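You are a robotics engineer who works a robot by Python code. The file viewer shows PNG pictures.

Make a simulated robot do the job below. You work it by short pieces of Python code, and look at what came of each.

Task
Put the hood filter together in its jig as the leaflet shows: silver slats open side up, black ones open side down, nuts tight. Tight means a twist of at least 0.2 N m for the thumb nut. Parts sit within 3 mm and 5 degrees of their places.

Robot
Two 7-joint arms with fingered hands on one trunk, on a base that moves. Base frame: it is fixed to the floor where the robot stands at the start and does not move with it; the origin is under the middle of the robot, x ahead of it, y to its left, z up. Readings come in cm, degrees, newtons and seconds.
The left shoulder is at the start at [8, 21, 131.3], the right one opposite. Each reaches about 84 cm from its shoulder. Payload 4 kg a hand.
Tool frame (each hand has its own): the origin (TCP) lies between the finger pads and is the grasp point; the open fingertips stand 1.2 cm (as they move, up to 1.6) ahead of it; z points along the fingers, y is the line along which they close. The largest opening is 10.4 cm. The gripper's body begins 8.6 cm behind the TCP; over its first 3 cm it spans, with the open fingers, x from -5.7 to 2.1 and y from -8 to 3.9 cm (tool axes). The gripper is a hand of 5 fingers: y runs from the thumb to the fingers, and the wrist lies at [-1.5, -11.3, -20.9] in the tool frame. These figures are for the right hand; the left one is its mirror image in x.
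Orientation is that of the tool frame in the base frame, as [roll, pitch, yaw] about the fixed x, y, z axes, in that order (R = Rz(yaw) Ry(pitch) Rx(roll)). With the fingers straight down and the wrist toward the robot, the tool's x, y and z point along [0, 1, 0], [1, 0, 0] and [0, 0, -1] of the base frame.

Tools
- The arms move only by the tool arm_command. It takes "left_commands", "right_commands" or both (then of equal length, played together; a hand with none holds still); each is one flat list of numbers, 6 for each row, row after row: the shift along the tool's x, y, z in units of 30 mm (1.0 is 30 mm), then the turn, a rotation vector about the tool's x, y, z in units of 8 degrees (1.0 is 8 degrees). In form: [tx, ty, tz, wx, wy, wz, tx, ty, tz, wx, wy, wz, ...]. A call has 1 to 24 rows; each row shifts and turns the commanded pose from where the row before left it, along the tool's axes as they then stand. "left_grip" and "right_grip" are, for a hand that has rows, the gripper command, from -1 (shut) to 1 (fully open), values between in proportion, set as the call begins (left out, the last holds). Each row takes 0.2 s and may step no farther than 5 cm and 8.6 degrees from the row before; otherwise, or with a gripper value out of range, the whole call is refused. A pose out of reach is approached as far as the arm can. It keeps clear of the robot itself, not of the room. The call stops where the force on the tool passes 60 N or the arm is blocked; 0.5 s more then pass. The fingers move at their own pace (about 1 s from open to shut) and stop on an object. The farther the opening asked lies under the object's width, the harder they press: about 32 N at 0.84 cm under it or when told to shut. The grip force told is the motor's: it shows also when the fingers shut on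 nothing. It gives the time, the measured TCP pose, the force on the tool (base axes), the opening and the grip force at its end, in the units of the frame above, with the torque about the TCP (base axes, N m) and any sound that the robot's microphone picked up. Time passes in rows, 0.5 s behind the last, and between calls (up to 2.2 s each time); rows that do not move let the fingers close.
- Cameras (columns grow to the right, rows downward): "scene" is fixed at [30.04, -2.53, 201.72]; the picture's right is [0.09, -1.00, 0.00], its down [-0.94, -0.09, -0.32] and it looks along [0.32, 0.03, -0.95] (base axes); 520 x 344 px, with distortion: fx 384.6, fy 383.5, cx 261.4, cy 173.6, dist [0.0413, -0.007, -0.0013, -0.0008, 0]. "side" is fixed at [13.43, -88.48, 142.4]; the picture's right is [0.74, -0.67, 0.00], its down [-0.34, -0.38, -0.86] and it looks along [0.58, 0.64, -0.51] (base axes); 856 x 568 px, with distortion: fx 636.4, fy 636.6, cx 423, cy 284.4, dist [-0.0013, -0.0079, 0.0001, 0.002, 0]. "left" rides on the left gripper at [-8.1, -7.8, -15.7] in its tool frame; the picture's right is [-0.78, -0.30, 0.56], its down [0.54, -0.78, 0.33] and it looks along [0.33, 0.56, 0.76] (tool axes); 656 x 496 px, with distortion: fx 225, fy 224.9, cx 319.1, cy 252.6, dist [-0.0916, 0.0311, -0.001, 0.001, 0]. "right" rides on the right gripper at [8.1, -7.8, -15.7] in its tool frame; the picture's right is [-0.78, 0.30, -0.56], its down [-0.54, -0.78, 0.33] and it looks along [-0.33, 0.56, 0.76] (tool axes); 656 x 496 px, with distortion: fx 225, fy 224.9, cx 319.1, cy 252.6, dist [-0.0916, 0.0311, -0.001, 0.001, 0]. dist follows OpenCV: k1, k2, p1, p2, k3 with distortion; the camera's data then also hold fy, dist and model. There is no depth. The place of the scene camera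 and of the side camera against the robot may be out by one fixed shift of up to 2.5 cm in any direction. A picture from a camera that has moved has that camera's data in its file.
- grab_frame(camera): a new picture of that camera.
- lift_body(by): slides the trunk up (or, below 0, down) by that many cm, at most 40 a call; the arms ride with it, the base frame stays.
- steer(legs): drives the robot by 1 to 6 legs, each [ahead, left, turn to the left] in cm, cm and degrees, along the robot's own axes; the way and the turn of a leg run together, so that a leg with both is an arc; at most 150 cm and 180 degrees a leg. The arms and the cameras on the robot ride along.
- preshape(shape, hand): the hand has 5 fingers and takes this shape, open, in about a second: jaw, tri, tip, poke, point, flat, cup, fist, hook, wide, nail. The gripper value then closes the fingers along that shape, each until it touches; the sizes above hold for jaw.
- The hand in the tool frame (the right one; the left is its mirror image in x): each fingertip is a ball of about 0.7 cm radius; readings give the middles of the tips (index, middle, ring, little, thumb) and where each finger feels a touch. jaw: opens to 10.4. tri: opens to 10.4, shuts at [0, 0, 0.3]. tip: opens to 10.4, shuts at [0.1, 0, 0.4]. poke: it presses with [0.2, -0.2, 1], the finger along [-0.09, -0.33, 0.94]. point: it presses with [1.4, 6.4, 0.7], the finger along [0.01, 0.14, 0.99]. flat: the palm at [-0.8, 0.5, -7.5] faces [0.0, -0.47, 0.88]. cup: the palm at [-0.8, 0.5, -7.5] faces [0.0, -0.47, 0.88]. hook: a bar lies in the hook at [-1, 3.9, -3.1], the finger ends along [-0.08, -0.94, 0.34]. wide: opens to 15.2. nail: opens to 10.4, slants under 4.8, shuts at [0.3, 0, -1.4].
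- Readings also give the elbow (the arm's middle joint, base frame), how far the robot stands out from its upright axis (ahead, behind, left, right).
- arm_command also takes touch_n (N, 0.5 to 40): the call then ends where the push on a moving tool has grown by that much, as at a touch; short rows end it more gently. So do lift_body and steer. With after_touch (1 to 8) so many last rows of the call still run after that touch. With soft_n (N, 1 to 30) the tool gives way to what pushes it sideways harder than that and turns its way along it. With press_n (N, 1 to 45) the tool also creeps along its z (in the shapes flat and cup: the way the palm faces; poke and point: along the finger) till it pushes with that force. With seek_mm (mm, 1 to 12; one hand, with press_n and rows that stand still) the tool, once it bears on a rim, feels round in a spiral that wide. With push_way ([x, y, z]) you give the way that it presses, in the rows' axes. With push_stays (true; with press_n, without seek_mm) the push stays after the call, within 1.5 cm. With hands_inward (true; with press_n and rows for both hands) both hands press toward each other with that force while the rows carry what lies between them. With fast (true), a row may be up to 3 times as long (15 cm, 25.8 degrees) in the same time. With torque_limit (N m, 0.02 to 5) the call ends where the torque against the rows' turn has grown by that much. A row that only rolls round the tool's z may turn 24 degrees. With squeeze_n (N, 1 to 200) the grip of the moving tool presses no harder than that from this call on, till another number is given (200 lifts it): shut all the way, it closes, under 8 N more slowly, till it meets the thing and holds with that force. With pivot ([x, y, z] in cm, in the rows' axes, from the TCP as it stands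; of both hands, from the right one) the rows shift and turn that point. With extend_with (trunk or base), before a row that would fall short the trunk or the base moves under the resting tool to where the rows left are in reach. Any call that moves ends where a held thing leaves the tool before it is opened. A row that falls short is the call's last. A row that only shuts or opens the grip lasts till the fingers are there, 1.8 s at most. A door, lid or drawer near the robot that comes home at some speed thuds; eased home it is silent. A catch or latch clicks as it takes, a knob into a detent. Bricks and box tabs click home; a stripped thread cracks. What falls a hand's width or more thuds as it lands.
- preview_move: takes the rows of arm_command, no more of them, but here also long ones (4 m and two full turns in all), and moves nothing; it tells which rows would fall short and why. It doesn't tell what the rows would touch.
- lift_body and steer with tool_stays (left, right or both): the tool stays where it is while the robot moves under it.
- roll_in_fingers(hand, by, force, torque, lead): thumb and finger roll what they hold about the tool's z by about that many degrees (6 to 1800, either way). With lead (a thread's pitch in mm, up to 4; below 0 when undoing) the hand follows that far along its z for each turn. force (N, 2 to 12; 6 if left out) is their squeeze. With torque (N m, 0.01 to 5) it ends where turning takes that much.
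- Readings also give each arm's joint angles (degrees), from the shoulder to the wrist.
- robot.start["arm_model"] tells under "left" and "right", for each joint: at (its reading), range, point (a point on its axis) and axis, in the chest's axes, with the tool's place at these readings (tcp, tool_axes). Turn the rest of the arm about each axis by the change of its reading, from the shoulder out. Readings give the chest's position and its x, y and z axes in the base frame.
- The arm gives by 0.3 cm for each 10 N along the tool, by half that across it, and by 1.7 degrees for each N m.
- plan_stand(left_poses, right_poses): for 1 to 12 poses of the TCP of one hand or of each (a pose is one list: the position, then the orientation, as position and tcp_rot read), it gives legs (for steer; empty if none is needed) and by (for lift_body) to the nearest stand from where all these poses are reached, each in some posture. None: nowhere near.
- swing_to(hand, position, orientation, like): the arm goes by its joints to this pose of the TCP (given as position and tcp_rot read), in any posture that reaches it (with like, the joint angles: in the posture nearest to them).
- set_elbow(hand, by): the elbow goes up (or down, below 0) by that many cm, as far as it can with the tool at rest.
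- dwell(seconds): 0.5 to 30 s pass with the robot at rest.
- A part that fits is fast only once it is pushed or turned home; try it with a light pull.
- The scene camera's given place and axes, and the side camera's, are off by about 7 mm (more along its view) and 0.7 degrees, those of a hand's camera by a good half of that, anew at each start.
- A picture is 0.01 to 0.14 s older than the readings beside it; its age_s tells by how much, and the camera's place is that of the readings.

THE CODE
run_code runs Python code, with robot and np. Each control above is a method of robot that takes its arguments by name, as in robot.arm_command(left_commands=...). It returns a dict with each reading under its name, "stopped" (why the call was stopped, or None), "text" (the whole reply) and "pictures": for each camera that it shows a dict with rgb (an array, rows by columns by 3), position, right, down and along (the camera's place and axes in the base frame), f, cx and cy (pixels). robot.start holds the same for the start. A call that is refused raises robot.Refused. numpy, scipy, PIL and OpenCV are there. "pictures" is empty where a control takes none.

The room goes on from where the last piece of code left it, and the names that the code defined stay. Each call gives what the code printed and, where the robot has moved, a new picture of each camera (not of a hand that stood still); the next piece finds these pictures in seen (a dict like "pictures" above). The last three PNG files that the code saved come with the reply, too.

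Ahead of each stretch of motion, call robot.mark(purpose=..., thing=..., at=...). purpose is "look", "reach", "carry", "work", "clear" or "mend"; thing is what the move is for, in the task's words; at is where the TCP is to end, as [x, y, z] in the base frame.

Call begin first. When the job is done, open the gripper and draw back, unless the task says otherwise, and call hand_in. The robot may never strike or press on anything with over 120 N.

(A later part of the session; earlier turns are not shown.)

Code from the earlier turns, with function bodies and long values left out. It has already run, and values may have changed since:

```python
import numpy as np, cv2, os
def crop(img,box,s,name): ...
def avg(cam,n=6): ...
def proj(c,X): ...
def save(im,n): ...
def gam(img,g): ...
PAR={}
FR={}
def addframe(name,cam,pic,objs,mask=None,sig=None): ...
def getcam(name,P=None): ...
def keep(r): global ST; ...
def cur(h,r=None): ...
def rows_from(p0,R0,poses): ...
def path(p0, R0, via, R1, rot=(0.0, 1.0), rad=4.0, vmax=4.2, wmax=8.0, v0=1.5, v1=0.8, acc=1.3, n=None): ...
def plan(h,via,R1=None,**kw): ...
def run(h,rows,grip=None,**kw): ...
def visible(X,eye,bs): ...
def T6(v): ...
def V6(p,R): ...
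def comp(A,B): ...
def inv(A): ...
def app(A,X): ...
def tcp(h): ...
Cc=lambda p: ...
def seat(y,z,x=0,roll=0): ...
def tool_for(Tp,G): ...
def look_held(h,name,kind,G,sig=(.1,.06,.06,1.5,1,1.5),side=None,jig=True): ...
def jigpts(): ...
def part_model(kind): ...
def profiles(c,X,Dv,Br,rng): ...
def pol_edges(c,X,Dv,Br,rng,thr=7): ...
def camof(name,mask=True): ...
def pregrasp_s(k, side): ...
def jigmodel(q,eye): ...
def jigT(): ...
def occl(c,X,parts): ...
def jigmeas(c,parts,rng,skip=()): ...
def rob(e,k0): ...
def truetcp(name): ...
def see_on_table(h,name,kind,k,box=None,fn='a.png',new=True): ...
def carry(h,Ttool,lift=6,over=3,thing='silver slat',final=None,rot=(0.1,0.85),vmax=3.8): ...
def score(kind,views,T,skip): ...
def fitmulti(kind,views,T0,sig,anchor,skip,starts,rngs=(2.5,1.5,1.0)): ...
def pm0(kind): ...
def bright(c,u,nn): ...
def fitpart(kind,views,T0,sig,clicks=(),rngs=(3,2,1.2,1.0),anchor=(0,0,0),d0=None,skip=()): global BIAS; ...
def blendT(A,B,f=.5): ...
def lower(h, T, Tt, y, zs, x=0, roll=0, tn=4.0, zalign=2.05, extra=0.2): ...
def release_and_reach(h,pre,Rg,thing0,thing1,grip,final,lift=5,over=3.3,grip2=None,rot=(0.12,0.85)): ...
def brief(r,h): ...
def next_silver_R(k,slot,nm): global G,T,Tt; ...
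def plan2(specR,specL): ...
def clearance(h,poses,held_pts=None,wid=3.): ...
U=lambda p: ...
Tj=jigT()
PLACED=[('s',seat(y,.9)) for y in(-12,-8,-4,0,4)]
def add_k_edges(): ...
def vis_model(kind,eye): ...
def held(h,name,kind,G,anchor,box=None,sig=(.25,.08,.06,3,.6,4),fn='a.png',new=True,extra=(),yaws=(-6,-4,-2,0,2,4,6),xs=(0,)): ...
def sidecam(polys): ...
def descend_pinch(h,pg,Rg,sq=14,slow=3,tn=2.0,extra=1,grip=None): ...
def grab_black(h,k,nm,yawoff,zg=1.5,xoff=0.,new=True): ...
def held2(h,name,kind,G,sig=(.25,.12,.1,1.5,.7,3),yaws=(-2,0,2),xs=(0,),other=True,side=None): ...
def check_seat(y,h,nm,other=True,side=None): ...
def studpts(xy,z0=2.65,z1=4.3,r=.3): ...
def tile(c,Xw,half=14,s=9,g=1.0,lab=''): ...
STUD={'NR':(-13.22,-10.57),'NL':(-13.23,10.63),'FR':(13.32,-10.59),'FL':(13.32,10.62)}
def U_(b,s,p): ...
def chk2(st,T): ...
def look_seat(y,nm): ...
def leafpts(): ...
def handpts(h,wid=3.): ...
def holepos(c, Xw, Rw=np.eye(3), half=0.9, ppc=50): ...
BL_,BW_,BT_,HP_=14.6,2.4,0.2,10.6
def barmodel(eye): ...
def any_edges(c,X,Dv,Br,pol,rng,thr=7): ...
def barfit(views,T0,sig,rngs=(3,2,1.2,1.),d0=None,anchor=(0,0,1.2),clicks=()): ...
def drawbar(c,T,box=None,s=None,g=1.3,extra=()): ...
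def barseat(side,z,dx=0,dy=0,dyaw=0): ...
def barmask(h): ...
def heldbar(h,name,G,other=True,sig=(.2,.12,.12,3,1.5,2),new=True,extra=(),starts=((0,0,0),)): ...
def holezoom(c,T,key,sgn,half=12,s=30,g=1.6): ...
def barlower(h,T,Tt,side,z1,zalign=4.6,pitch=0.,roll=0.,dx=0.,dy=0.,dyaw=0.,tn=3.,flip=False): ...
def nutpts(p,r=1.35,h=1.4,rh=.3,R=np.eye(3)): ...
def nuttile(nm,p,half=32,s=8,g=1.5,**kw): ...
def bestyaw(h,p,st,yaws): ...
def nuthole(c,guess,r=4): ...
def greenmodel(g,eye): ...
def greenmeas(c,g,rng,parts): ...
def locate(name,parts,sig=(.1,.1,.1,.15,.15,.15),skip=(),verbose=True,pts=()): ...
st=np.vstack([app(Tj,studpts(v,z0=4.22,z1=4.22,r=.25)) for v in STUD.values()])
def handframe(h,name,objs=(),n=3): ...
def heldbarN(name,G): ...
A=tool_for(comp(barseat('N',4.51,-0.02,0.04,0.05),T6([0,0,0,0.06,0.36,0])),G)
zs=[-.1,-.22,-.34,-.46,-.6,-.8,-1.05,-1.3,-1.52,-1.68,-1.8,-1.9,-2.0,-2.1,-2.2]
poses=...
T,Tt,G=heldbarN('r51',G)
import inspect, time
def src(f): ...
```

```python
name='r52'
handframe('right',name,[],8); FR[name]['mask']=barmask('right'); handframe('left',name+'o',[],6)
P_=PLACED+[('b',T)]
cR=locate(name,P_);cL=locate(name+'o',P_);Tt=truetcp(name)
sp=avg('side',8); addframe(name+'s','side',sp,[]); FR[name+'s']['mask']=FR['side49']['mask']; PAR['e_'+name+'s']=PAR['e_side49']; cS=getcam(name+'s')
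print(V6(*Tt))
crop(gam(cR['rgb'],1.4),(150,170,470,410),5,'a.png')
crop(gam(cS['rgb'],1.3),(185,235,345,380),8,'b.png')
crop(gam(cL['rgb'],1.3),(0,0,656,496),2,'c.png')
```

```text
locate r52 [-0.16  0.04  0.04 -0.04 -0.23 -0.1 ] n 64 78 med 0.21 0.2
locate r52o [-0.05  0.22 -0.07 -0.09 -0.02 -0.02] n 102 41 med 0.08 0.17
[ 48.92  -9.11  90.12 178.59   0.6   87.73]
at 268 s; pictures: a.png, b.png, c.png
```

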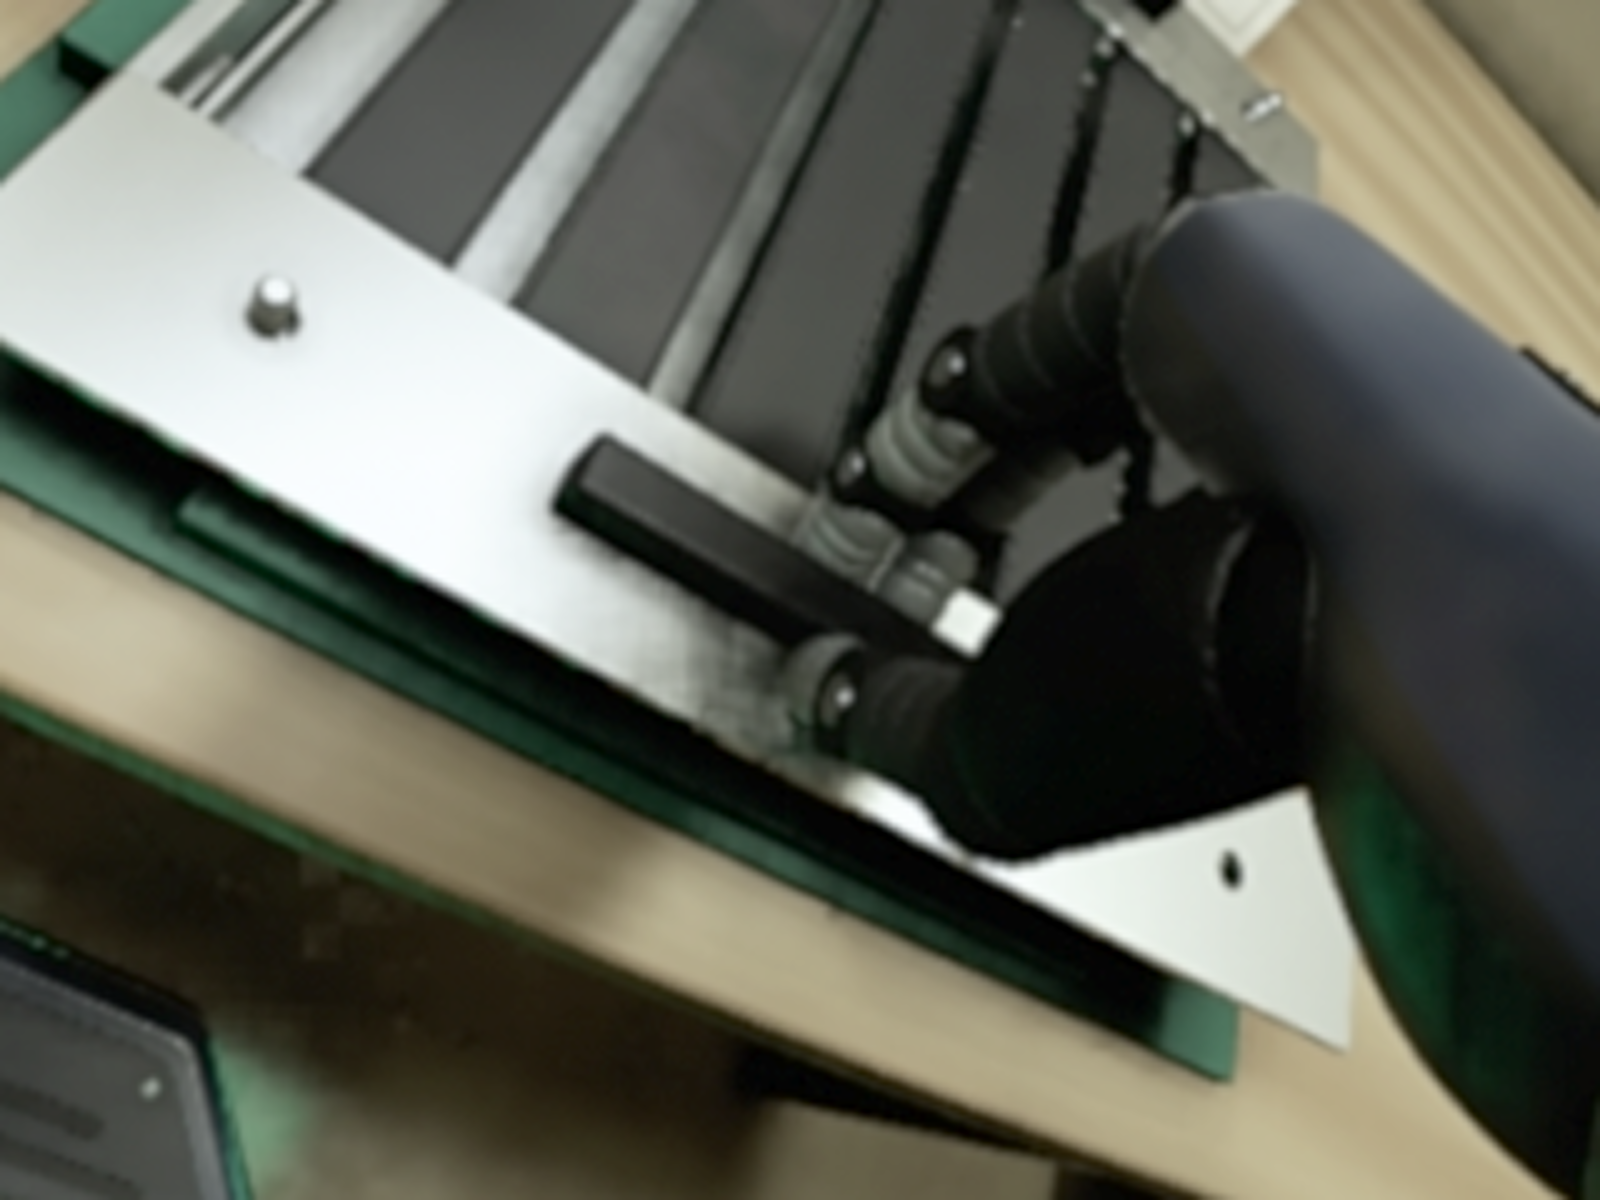

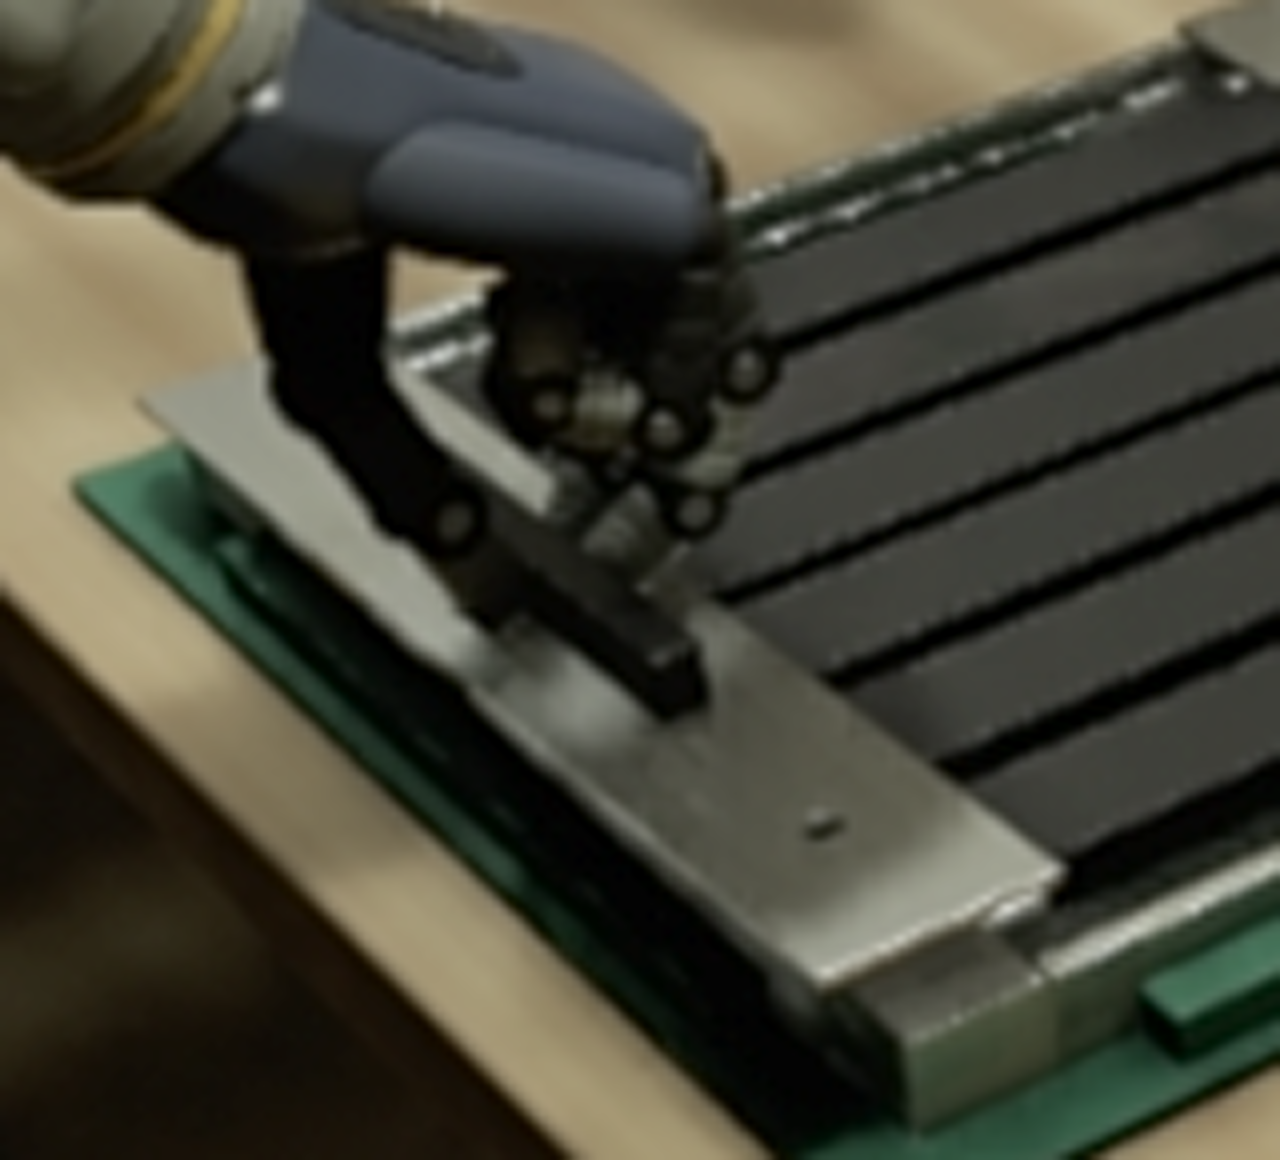

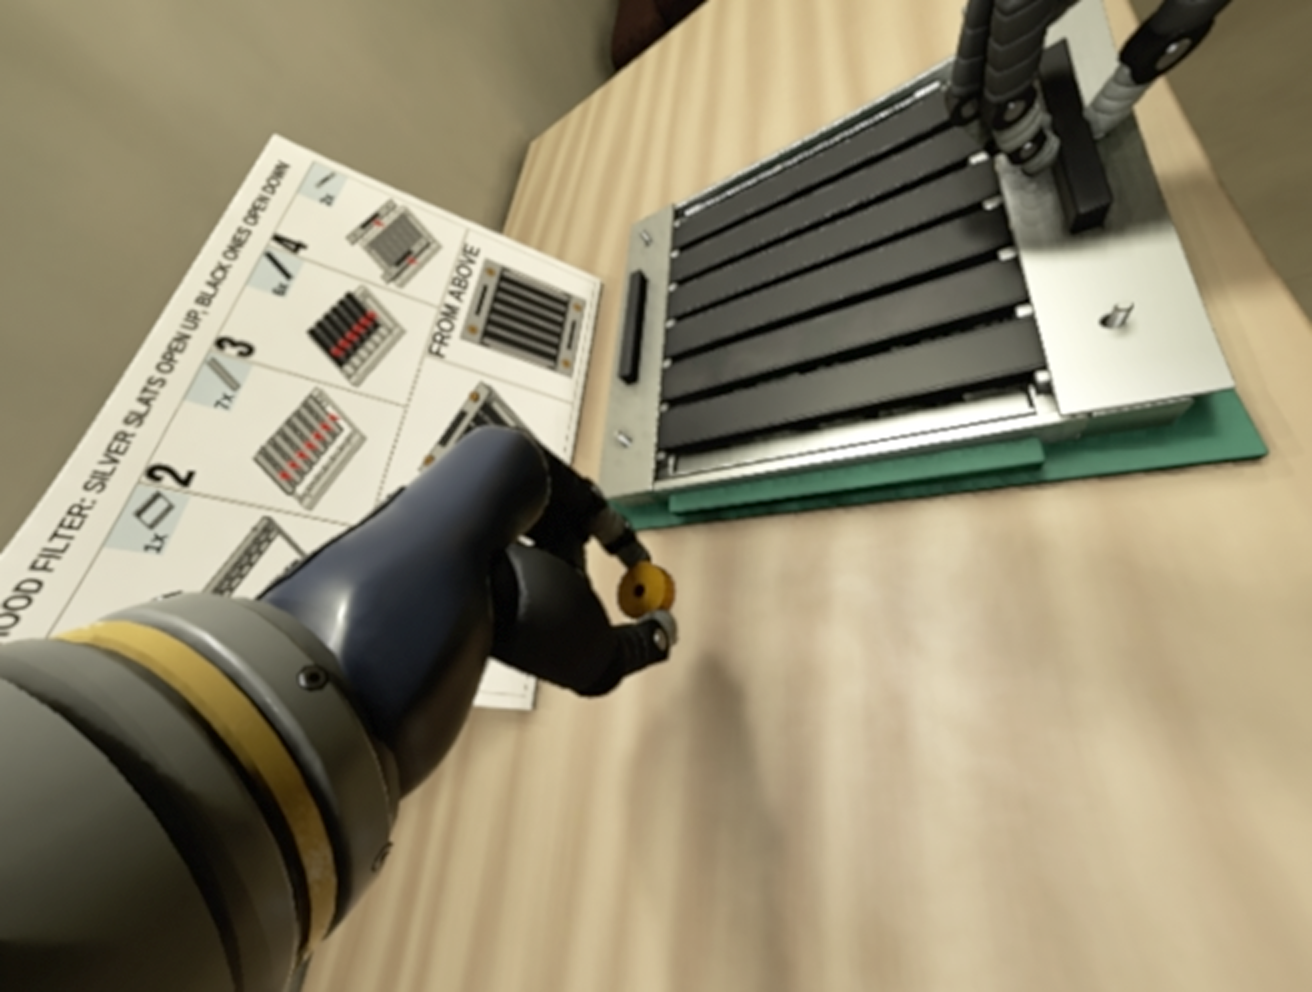

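```python
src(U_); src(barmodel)
bS=(185,235,345,380); bR=(150,170,470,410); bL=(0,0,656,496)
print(HP_,BT_)
L_,W_=14.6,2.4
clk=[(cS,np.array([-L_,W_,BT_]),U_(bS,8,(820,985))),(cS,np.array([-L_,-W_,BT_]),U_(bS,8,(1062,872))),(cS,np.array([L_,W_,BT_]),U_(bS,8,(140,403))),(cS,np.array([-HP_,0,BT_]),U_(bS,8,(822,825))),
 (cR,np.array([-HP_,0,BT_*.8]),U_(bR,5,(1230,870))),(cR,np.array([-L_,W_,BT_]),U_(bR,5,(1348,1052))),(cR,np.array([HP_,0,BT_]),U_(bR,5,(273,318))),
 (cL,np.array([L_,-W_,BT_]),U_(bL,2,(1062,414))),(cL,np.array([L_,W_,BT_]),U_(bL,2,(1232,387))),(cL,np.array([HP_,0,BT_]),U_(bL,2,(1113,319)))]
T0_=comp(T,T6([0,0,0,0,2.5,0]))
T2,d,ms,sc=barfit([cR,cL,cS],T0_,(.5,.5,.5,3,3,2),clicks=clk,rngs=(1.5,1.2,1.))
Tl=comp(inv(Tj),T2);print(d,V6(*Tl),app(Tl,np.array([[-HP_,0,0],[HP_,0,0]])).round(2).tolist(),round(sc))
for c,x,u in clk: print(x,(proj(c,app(T2,x))-u).round(2))
save(drawbar(cR,T2,extra=[st]),'a.png');save(drawbar(cS,T2,(185,235,345,380),8,extra=[st]),'b.png');save(np.vstack([np.hstack([holezoom(cR,T2,'NL',1),holezoom(cR,T2,'NR',-1)]),np.hstack([holezoom(cL,T2,'NL',1),holezoom(cS,T2,'NR',-1)])]),'c.png')
```

```text
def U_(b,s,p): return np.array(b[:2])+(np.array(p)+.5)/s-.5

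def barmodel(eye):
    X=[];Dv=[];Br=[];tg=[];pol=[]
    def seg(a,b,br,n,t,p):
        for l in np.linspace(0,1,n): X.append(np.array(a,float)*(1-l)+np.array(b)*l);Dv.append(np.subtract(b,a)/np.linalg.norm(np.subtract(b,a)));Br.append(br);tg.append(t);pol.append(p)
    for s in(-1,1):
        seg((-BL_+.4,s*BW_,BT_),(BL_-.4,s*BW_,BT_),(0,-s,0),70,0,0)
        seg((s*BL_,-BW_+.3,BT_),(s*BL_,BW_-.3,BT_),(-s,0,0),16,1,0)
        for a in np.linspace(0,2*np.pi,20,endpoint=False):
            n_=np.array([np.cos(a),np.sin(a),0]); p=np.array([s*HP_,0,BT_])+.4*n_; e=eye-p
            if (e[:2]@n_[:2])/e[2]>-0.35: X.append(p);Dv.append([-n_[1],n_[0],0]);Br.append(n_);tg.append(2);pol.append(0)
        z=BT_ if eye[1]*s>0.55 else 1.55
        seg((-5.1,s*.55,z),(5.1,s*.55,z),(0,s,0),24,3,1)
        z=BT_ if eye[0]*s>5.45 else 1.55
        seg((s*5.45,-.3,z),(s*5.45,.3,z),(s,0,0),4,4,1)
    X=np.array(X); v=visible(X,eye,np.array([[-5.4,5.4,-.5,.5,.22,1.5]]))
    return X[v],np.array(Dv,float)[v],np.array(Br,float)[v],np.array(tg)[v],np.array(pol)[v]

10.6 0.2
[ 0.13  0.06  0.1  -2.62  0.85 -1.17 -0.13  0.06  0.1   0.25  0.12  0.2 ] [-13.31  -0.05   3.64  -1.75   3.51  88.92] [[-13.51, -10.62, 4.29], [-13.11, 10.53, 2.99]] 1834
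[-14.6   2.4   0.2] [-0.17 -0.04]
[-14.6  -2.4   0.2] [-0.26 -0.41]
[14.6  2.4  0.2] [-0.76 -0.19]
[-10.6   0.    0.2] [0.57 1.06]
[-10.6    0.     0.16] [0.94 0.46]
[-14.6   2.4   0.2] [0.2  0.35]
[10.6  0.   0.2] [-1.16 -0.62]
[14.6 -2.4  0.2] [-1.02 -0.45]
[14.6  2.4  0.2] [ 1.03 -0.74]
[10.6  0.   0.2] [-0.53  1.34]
at 268 s; pictures: a.png, b.png, c.png
```

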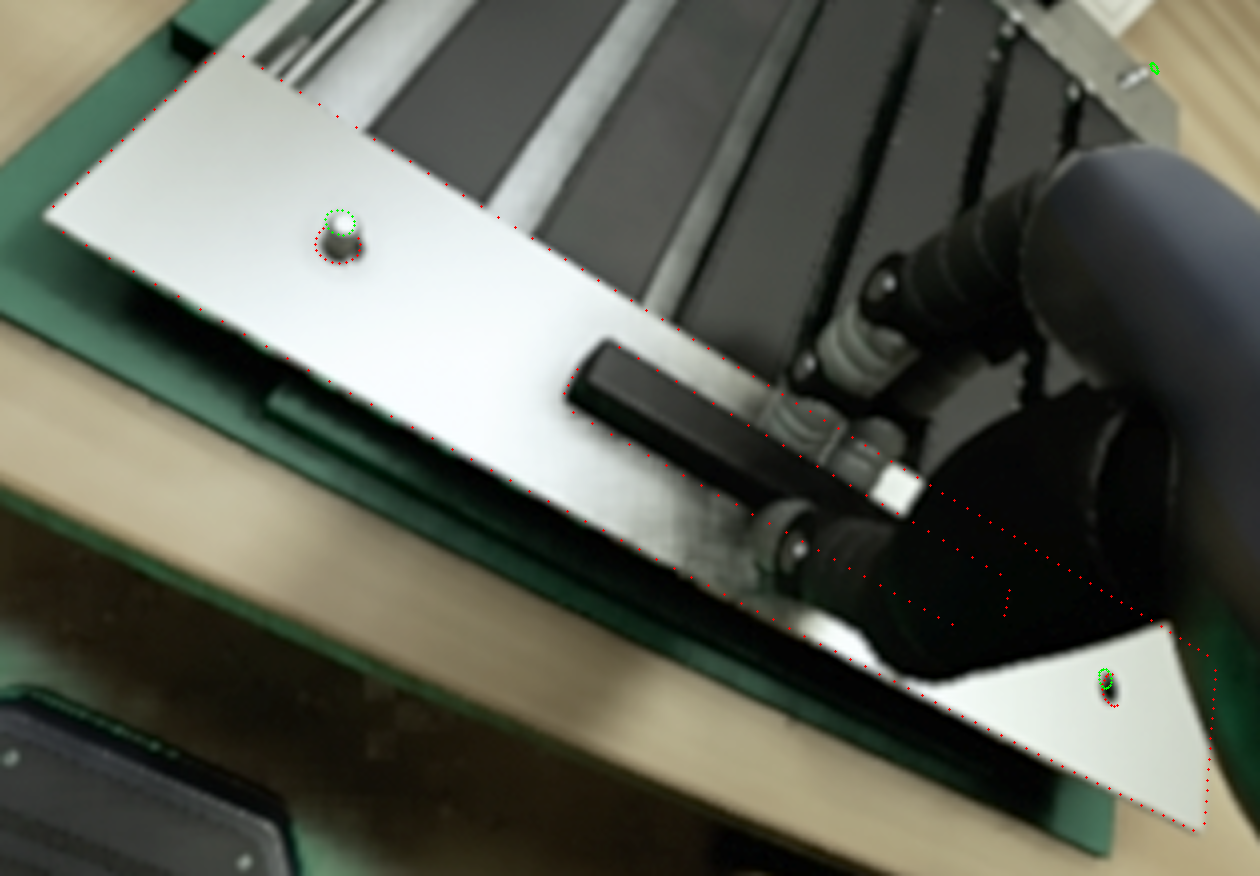

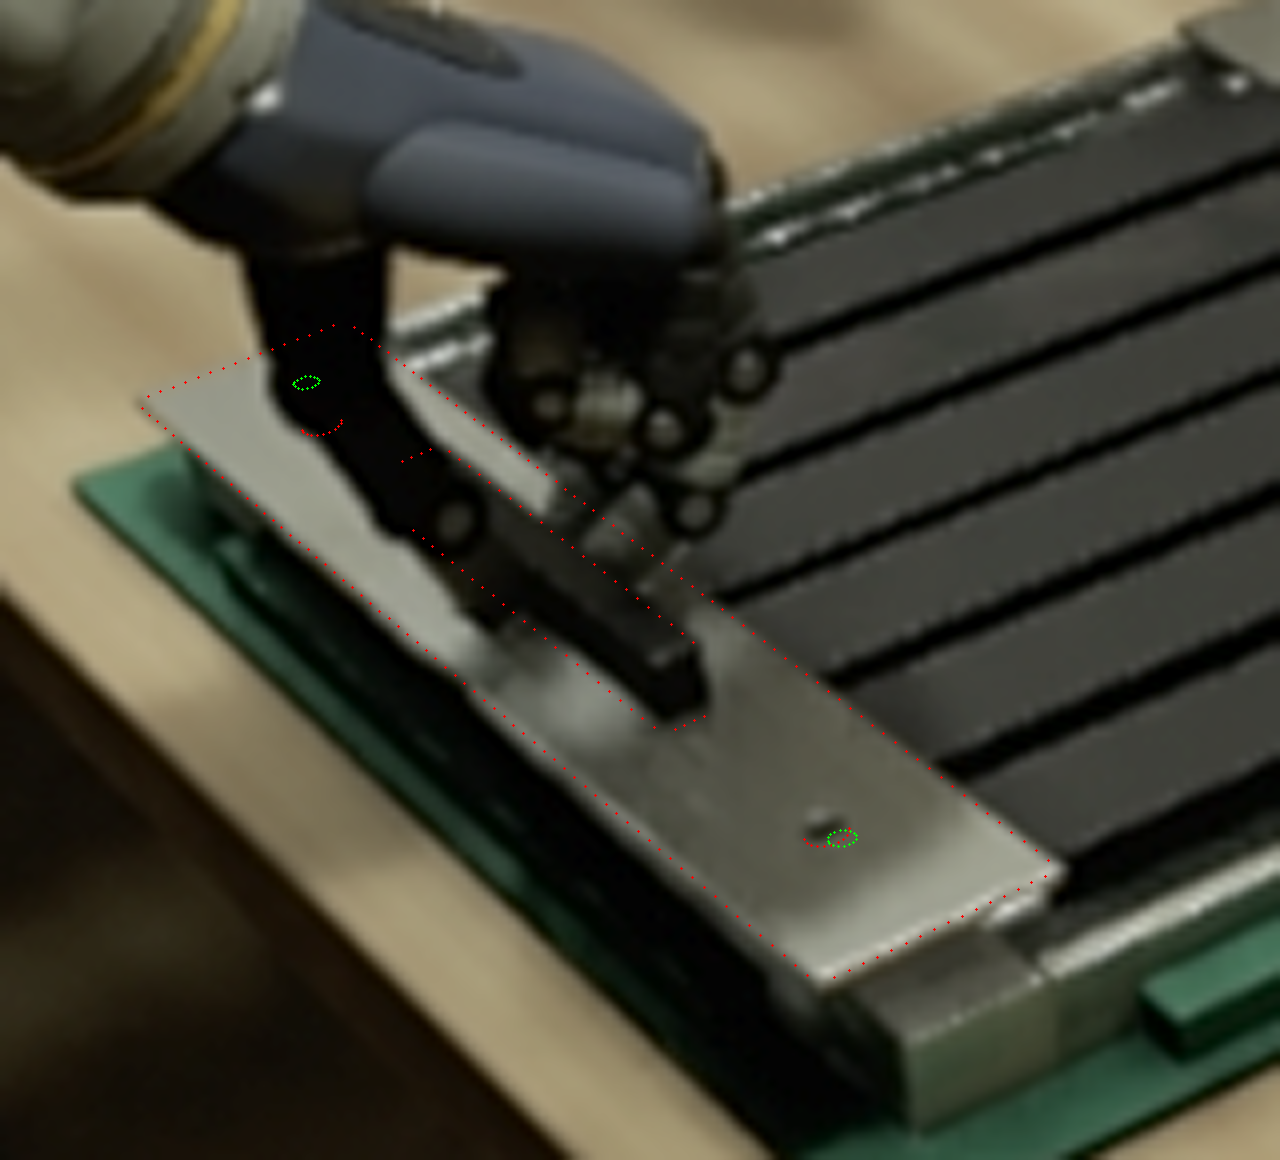

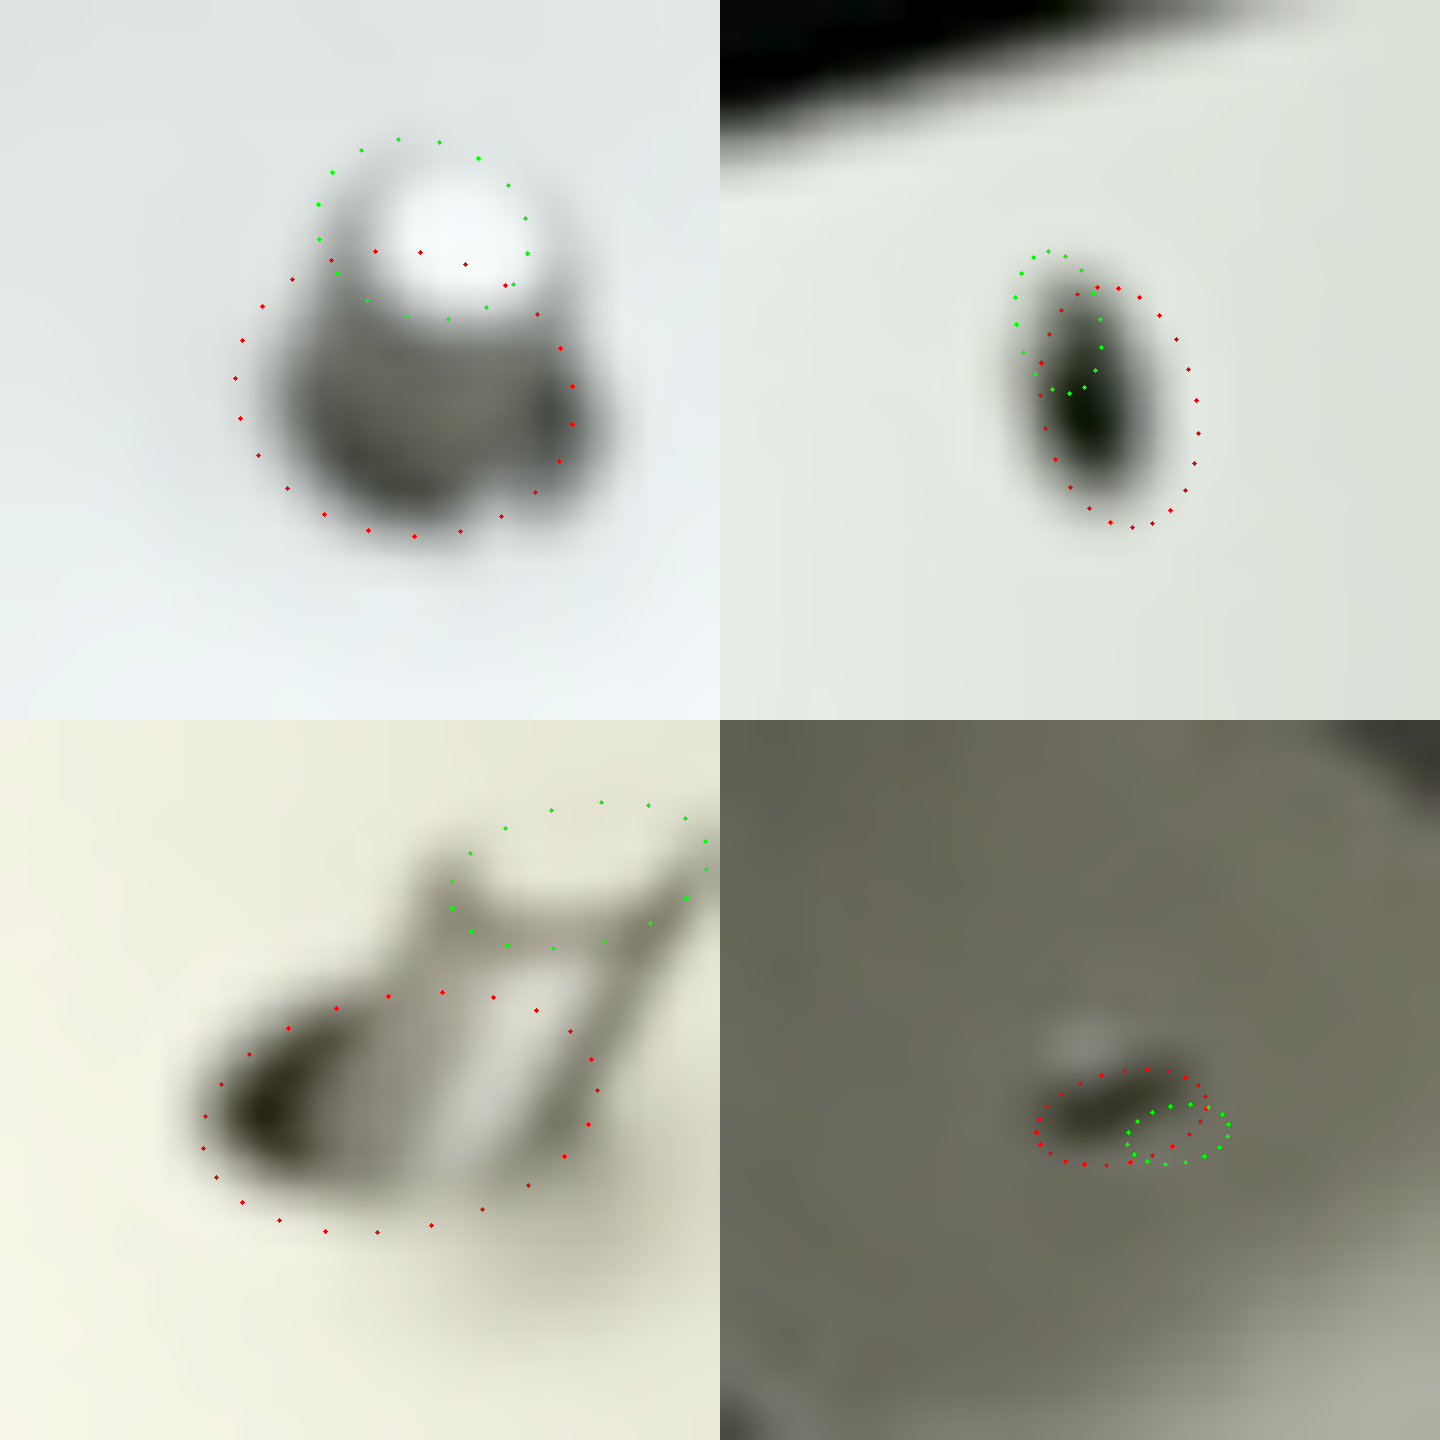

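```python
T=T2; G=comp(inv(Tt),T)
print(ST['right_wrist_force'],ST.get('right_wrist_torque'))
S1=comp(barseat('N',3.64+0.06,0.0,0.02,0.0),T6([0,0,0,-0.6,3.5,0]))
print(V6(*comp(inv(Tj),S1)),app(comp(inv(Tj),S1),np.array([[-HP_,0,0],[HP_,0,0]])).round(2))
A=tool_for(S1,G); print(V6(*Tt),V6(*A))
robot.mark(purpose='mend',thing='near bar',at=A[0].round(1).tolist())
poses=[blendT(Tt,A,f) for f in (.35,.7,1.)]
r=run('right',rows_from(Tt[0],Tt[1],poses),touch_n=4)
def heldbar2(name,T0,clicks=None):
    handframe('right',name,[],8); FR[name]['mask']=barmask('right'); handframe('left',name+'o',[],6)
    P_=PLACED+[('b',T0)]
    cR=locate(name,P_);cL=locate(name+'o',P_);Tt=truetcp(name)
    sp=avg('side',8); addframe(name+'s','side',sp,[]); FR[name+'s']['mask']=FR['side49']['mask']; PAR['e_'+name+'s']=PAR['e_side49']; cS=getcam(name+'s')
    best_=None
    for dp in (0,-1.5,1.5):
      for dz in (0,-.25,.25):
        o=barfit([cR,cL,cS],comp(T0,T6([0,0,dz,0,dp,0])),(.4,.4,.4,3,3,2),rngs=(3,2,1.2,1.))
        if best_ is None or o[3]>best_[3]: best_=o
    T,d,ms,sc=best_
    Tl=comp(inv(Tj),T);print(d[:6],V6(*Tl),app(Tl,np.array([[-HP_,0,0],[HP_,0,0]])).round(2).tolist(),round(sc))
    save(drawbar(cR,T,extra=[st]),'a.png');save(drawbar(cS,T,(185,235,345,380),8,extra=[st]),'b.png');save(np.vstack([np.hstack([holezoom(cR,T,'NL',1),holezoom(cR,T,'NR',-1)]),np.hstack([holezoom(cL,T,'NL',1),holezoom(cS,T,'NR',-1)])]),'c.png')
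    return T,Tt,comp(inv(Tt),T)
T,Tt,G=heldbar2('r53',S1); print(V6(*Tt))
```

```text
[-0.7, 1.6, -1.8] [-0.02, 0.0, 0.03]
[-13.23   0.05   3.7   -0.6    3.5   90.03] [[-13.22 -10.53   4.35]
 [-13.23  10.63   3.05]]
[ 48.92  -9.11  90.12 178.59   0.6   87.73] [ 49.03  -9.02  90.18 179.74   0.58  88.78]
t 269.2 right [49.09 -9.26 90.22] [179.4, 1.1, 88.4] F [0.2, 1.9, -1.3] w 0.76 gf 20.2 q [ 16 -20 -45 116 -29 -67  23] | stop: 
      ['right_touch: [[0.77, 0.55, 0.39], [-0.95, 0.51, 0.29], -, -, [-0.09, -0.66, 0.19]]']
locate r53 [ 0.01  0.18 -0.1  -0.15 -0.02  0.03] n 64 81 med 0.09 0.31
locate r53o [-0.04  0.22 -0.08 -0.07 -0.01 -0.  ] n 99 41 med 0.09 0.2
[-0.13 -0.03  0.28  0.59  1.28 -0.72] [-13.21  -0.11   3.74  -0.04   3.27  89.32] [[-13.34, -10.69, 4.34], [-13.09, 10.47, 3.13]] 2040
[ 48.84  -9.34  90.22 179.52   1.11  88.29]
at 269 s; pictures: scene, side, a.png, b.png, c.png
```

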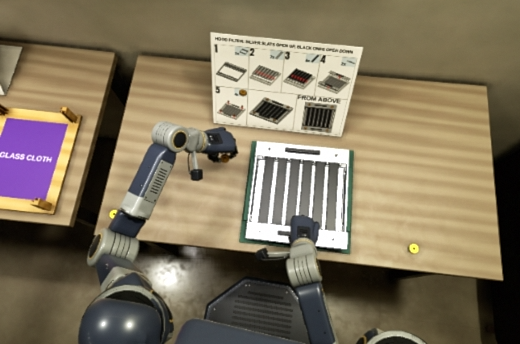

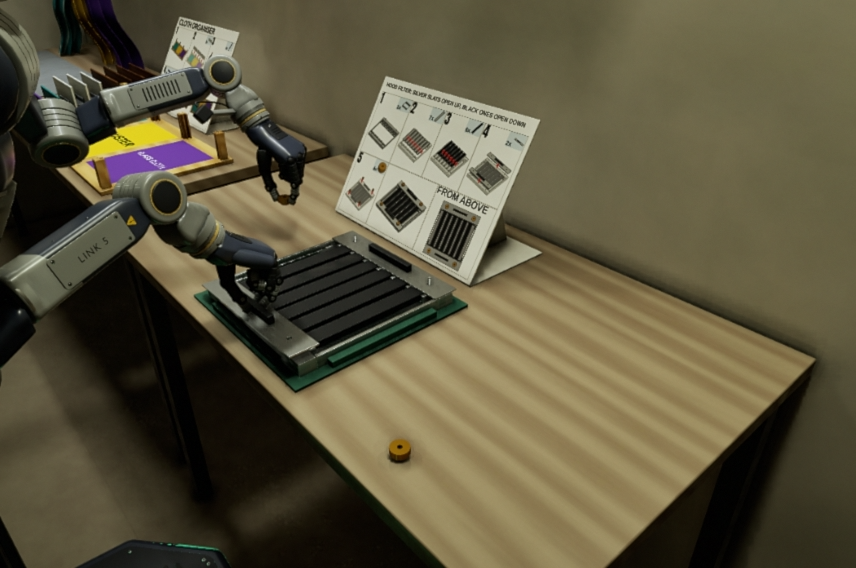

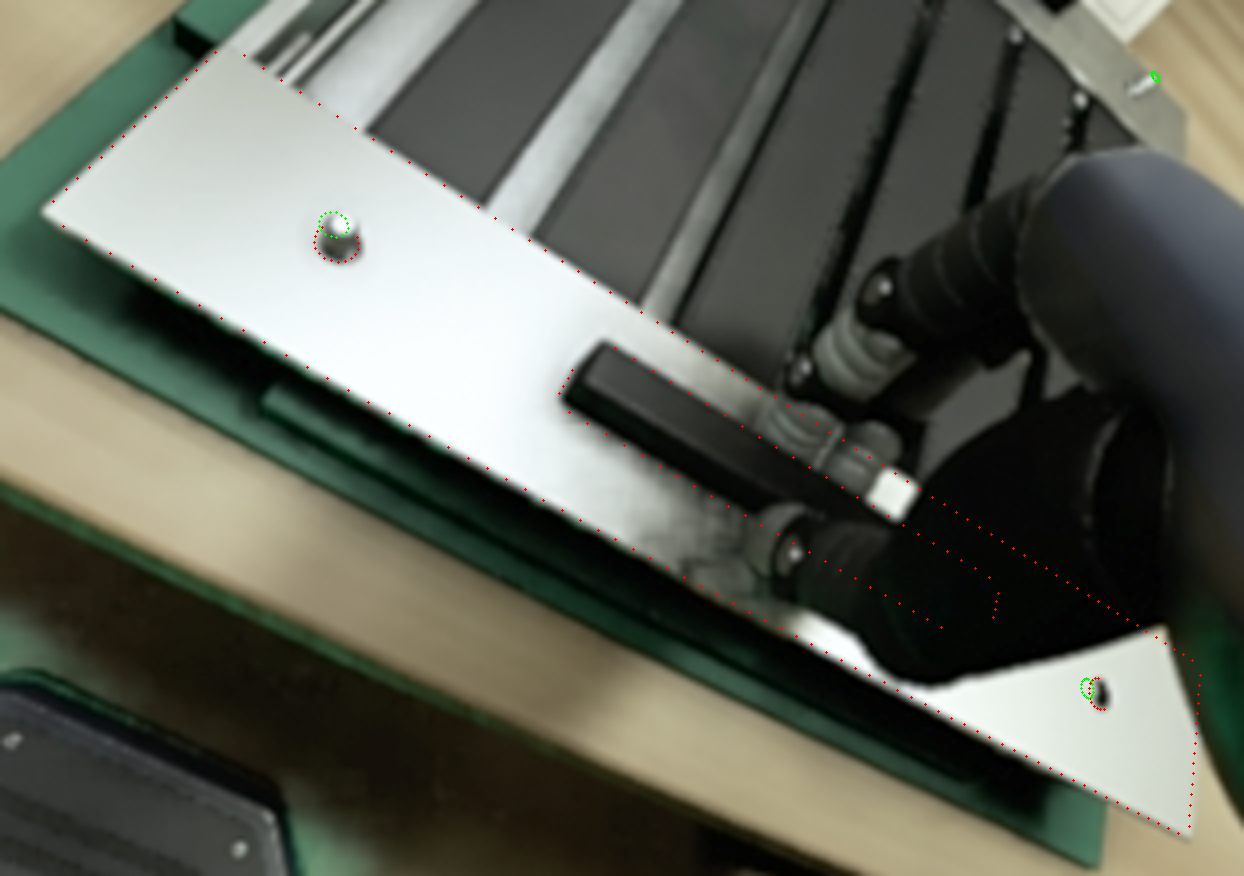

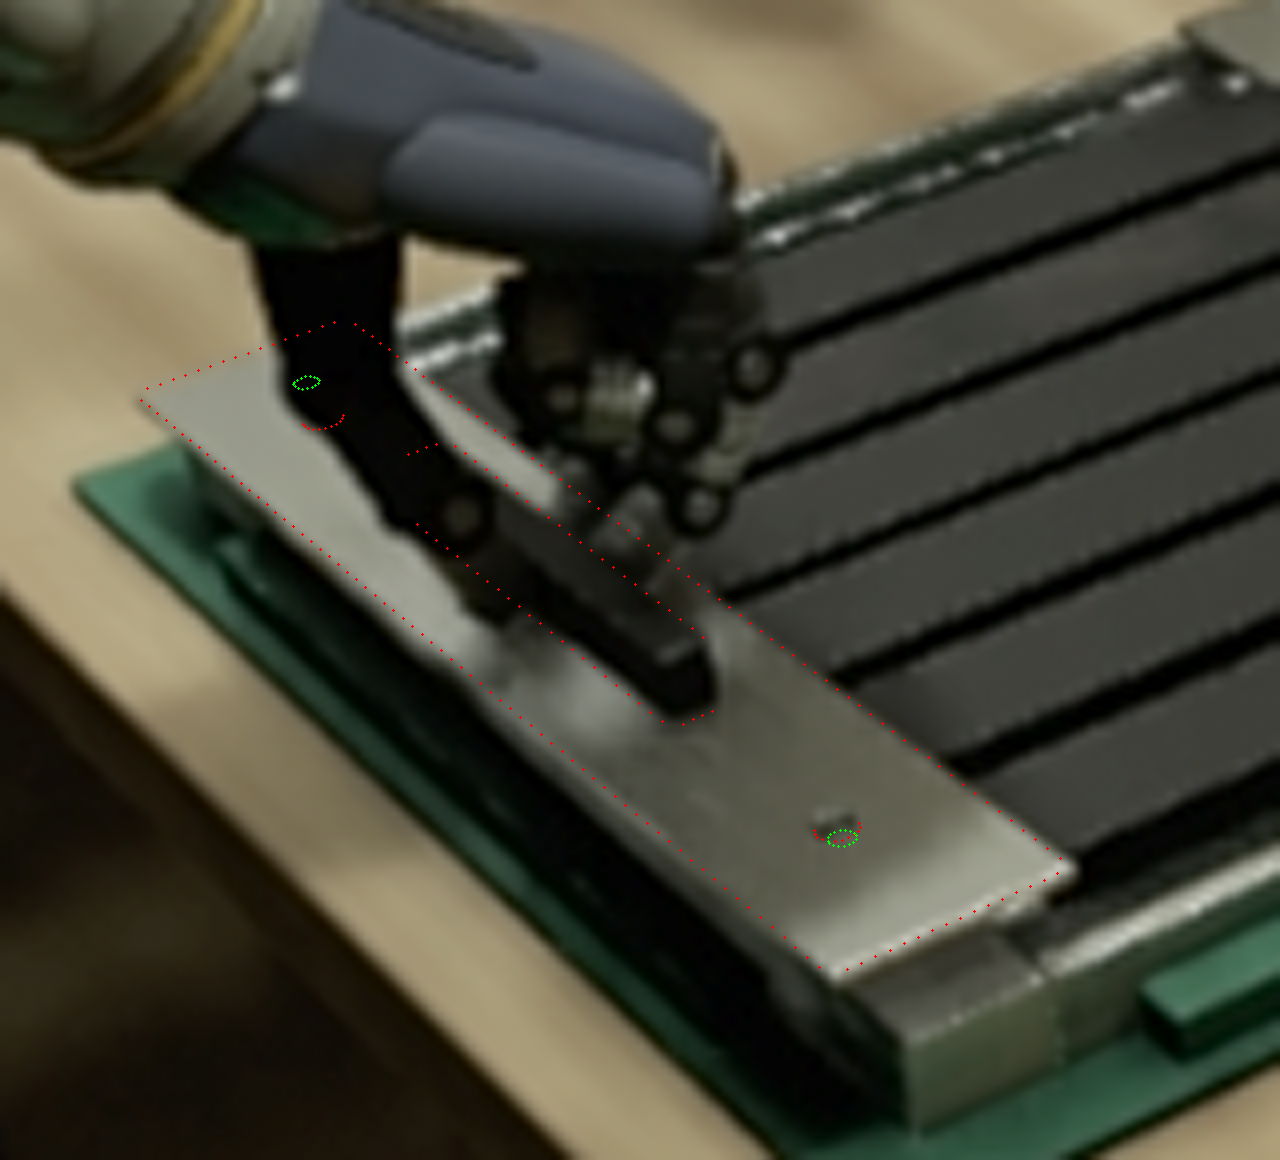

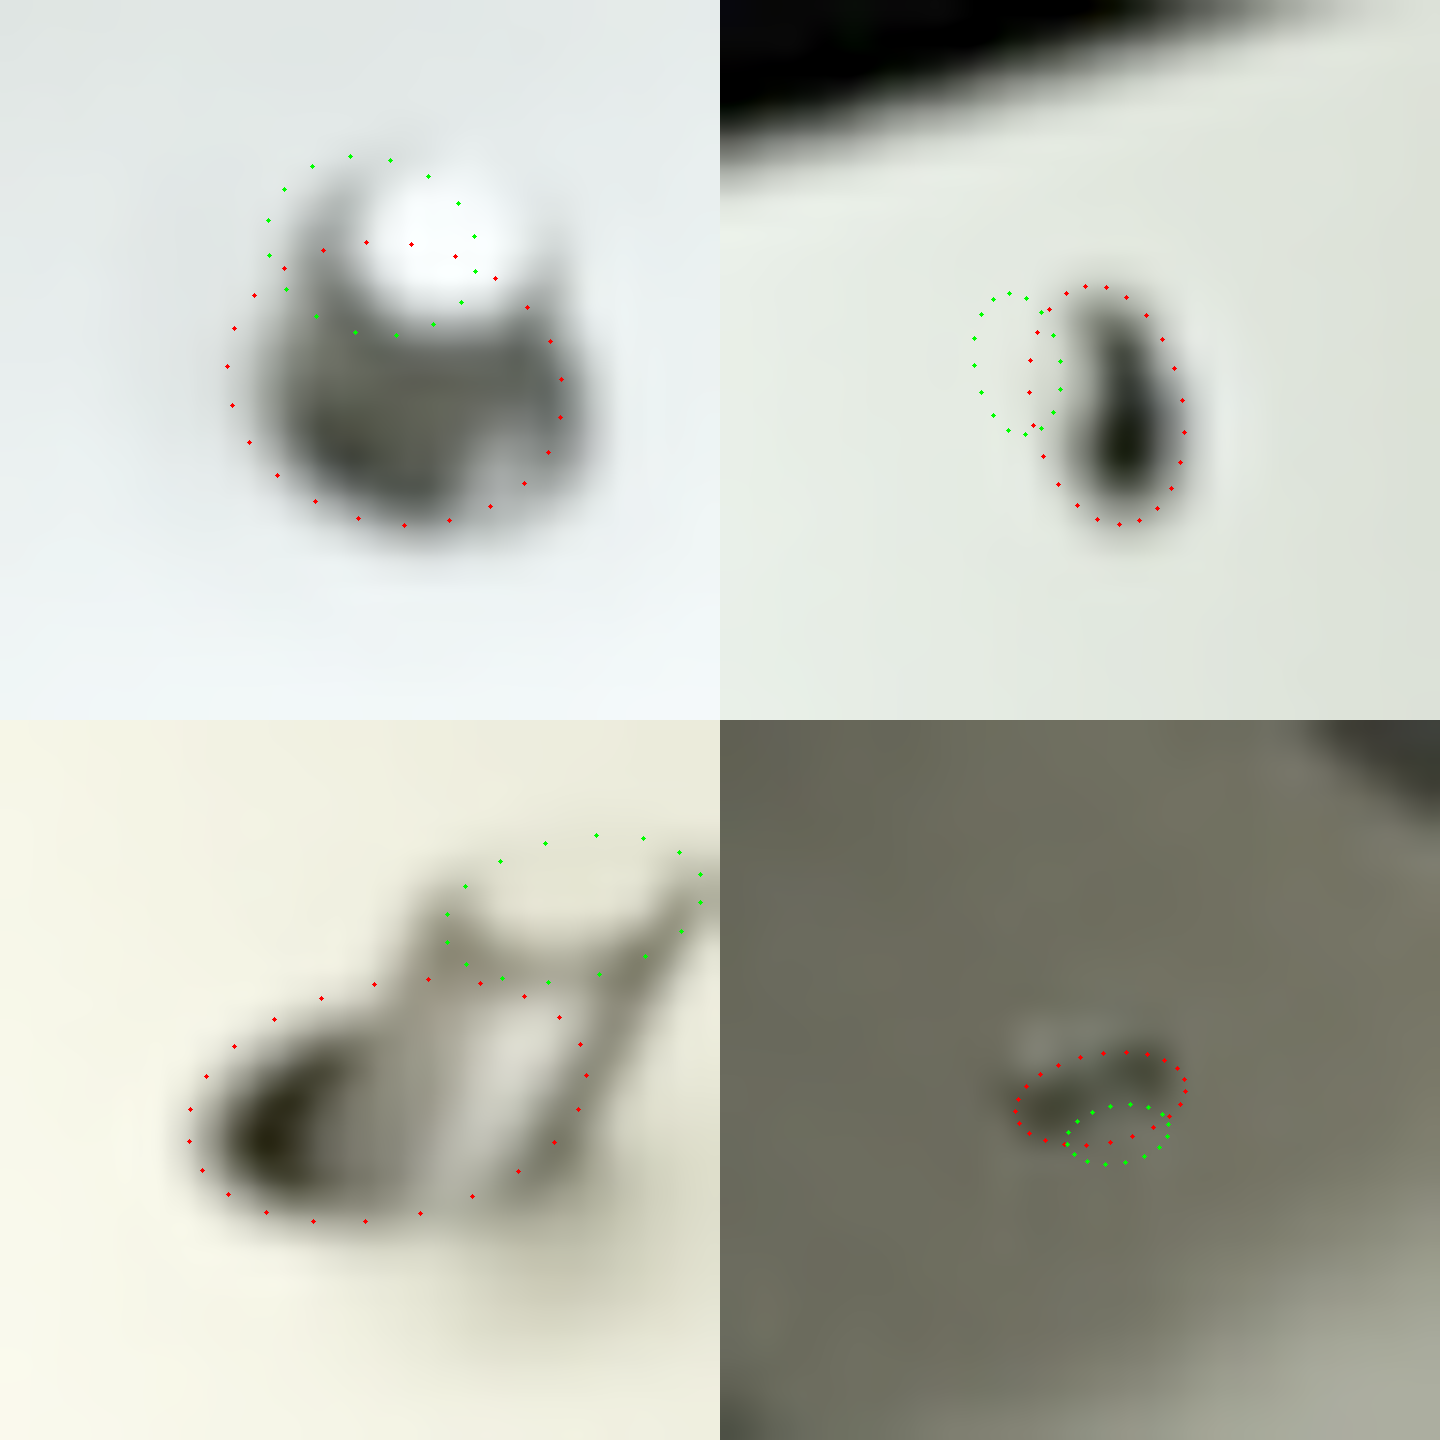

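```python
cR=getcam('r53');cL=getcam('r53o');cS=getcam('r53s')
Xnl=app(Tj,np.array([*STUD['NL'],4.22]));Xfl=app(Tj,np.array([*STUD['FL'],4.22]))
u0=proj(cR,app(T,np.array([HP_,0,BT_]))); x0,y0=int(u0[0])-12,int(u0[1])-12
u=np.array([x0,y0])+(np.array([440,235])+.5)/30-.5
cR=locate('r53',PLACED+[('b',T)],pts=[(Xnl,u)]); Tt=truetcp('r53')
print(proj(cR,Xnl)-u)
T,d,ms,sc=barfit([cR,cL,cS],T,(.4,.4,.4,3,3,2),rngs=(2,1.2,1.))
Tl=comp(inv(Tj),T);print(d[:6],V6(*Tl),app(Tl,np.array([[-HP_,0,0],[HP_,0,0]])).round(2).tolist(),round(sc),V6(*Tt))
G=comp(inv(Tt),T)
save(np.vstack([np.hstack([holezoom(cR,T,'NL',1),holezoom(cR,T,'NR',-1)]),np.hstack([holezoom(cL,T,'NL',1),holezoom(cS,T,'NR',-1)])]),'c.png')
```

```text
locate r53 [-0.24  0.15  0.12 -0.21 -0.03 -0.05] n 60 71 med 0.17 0.22
[-0.42  0.04]
[ 0.08  0.04 -0.08 -0.2   0.1   0.  ] [-13.25  -0.03   3.66  -0.25   3.37  89.32] [[-13.37, -10.62, 4.28], [-13.12, 10.55, 3.03]] 2084 [ 48.91  -9.22  89.92 179.6    1.17  88.33]
at 269 s; pictures: c.png
```

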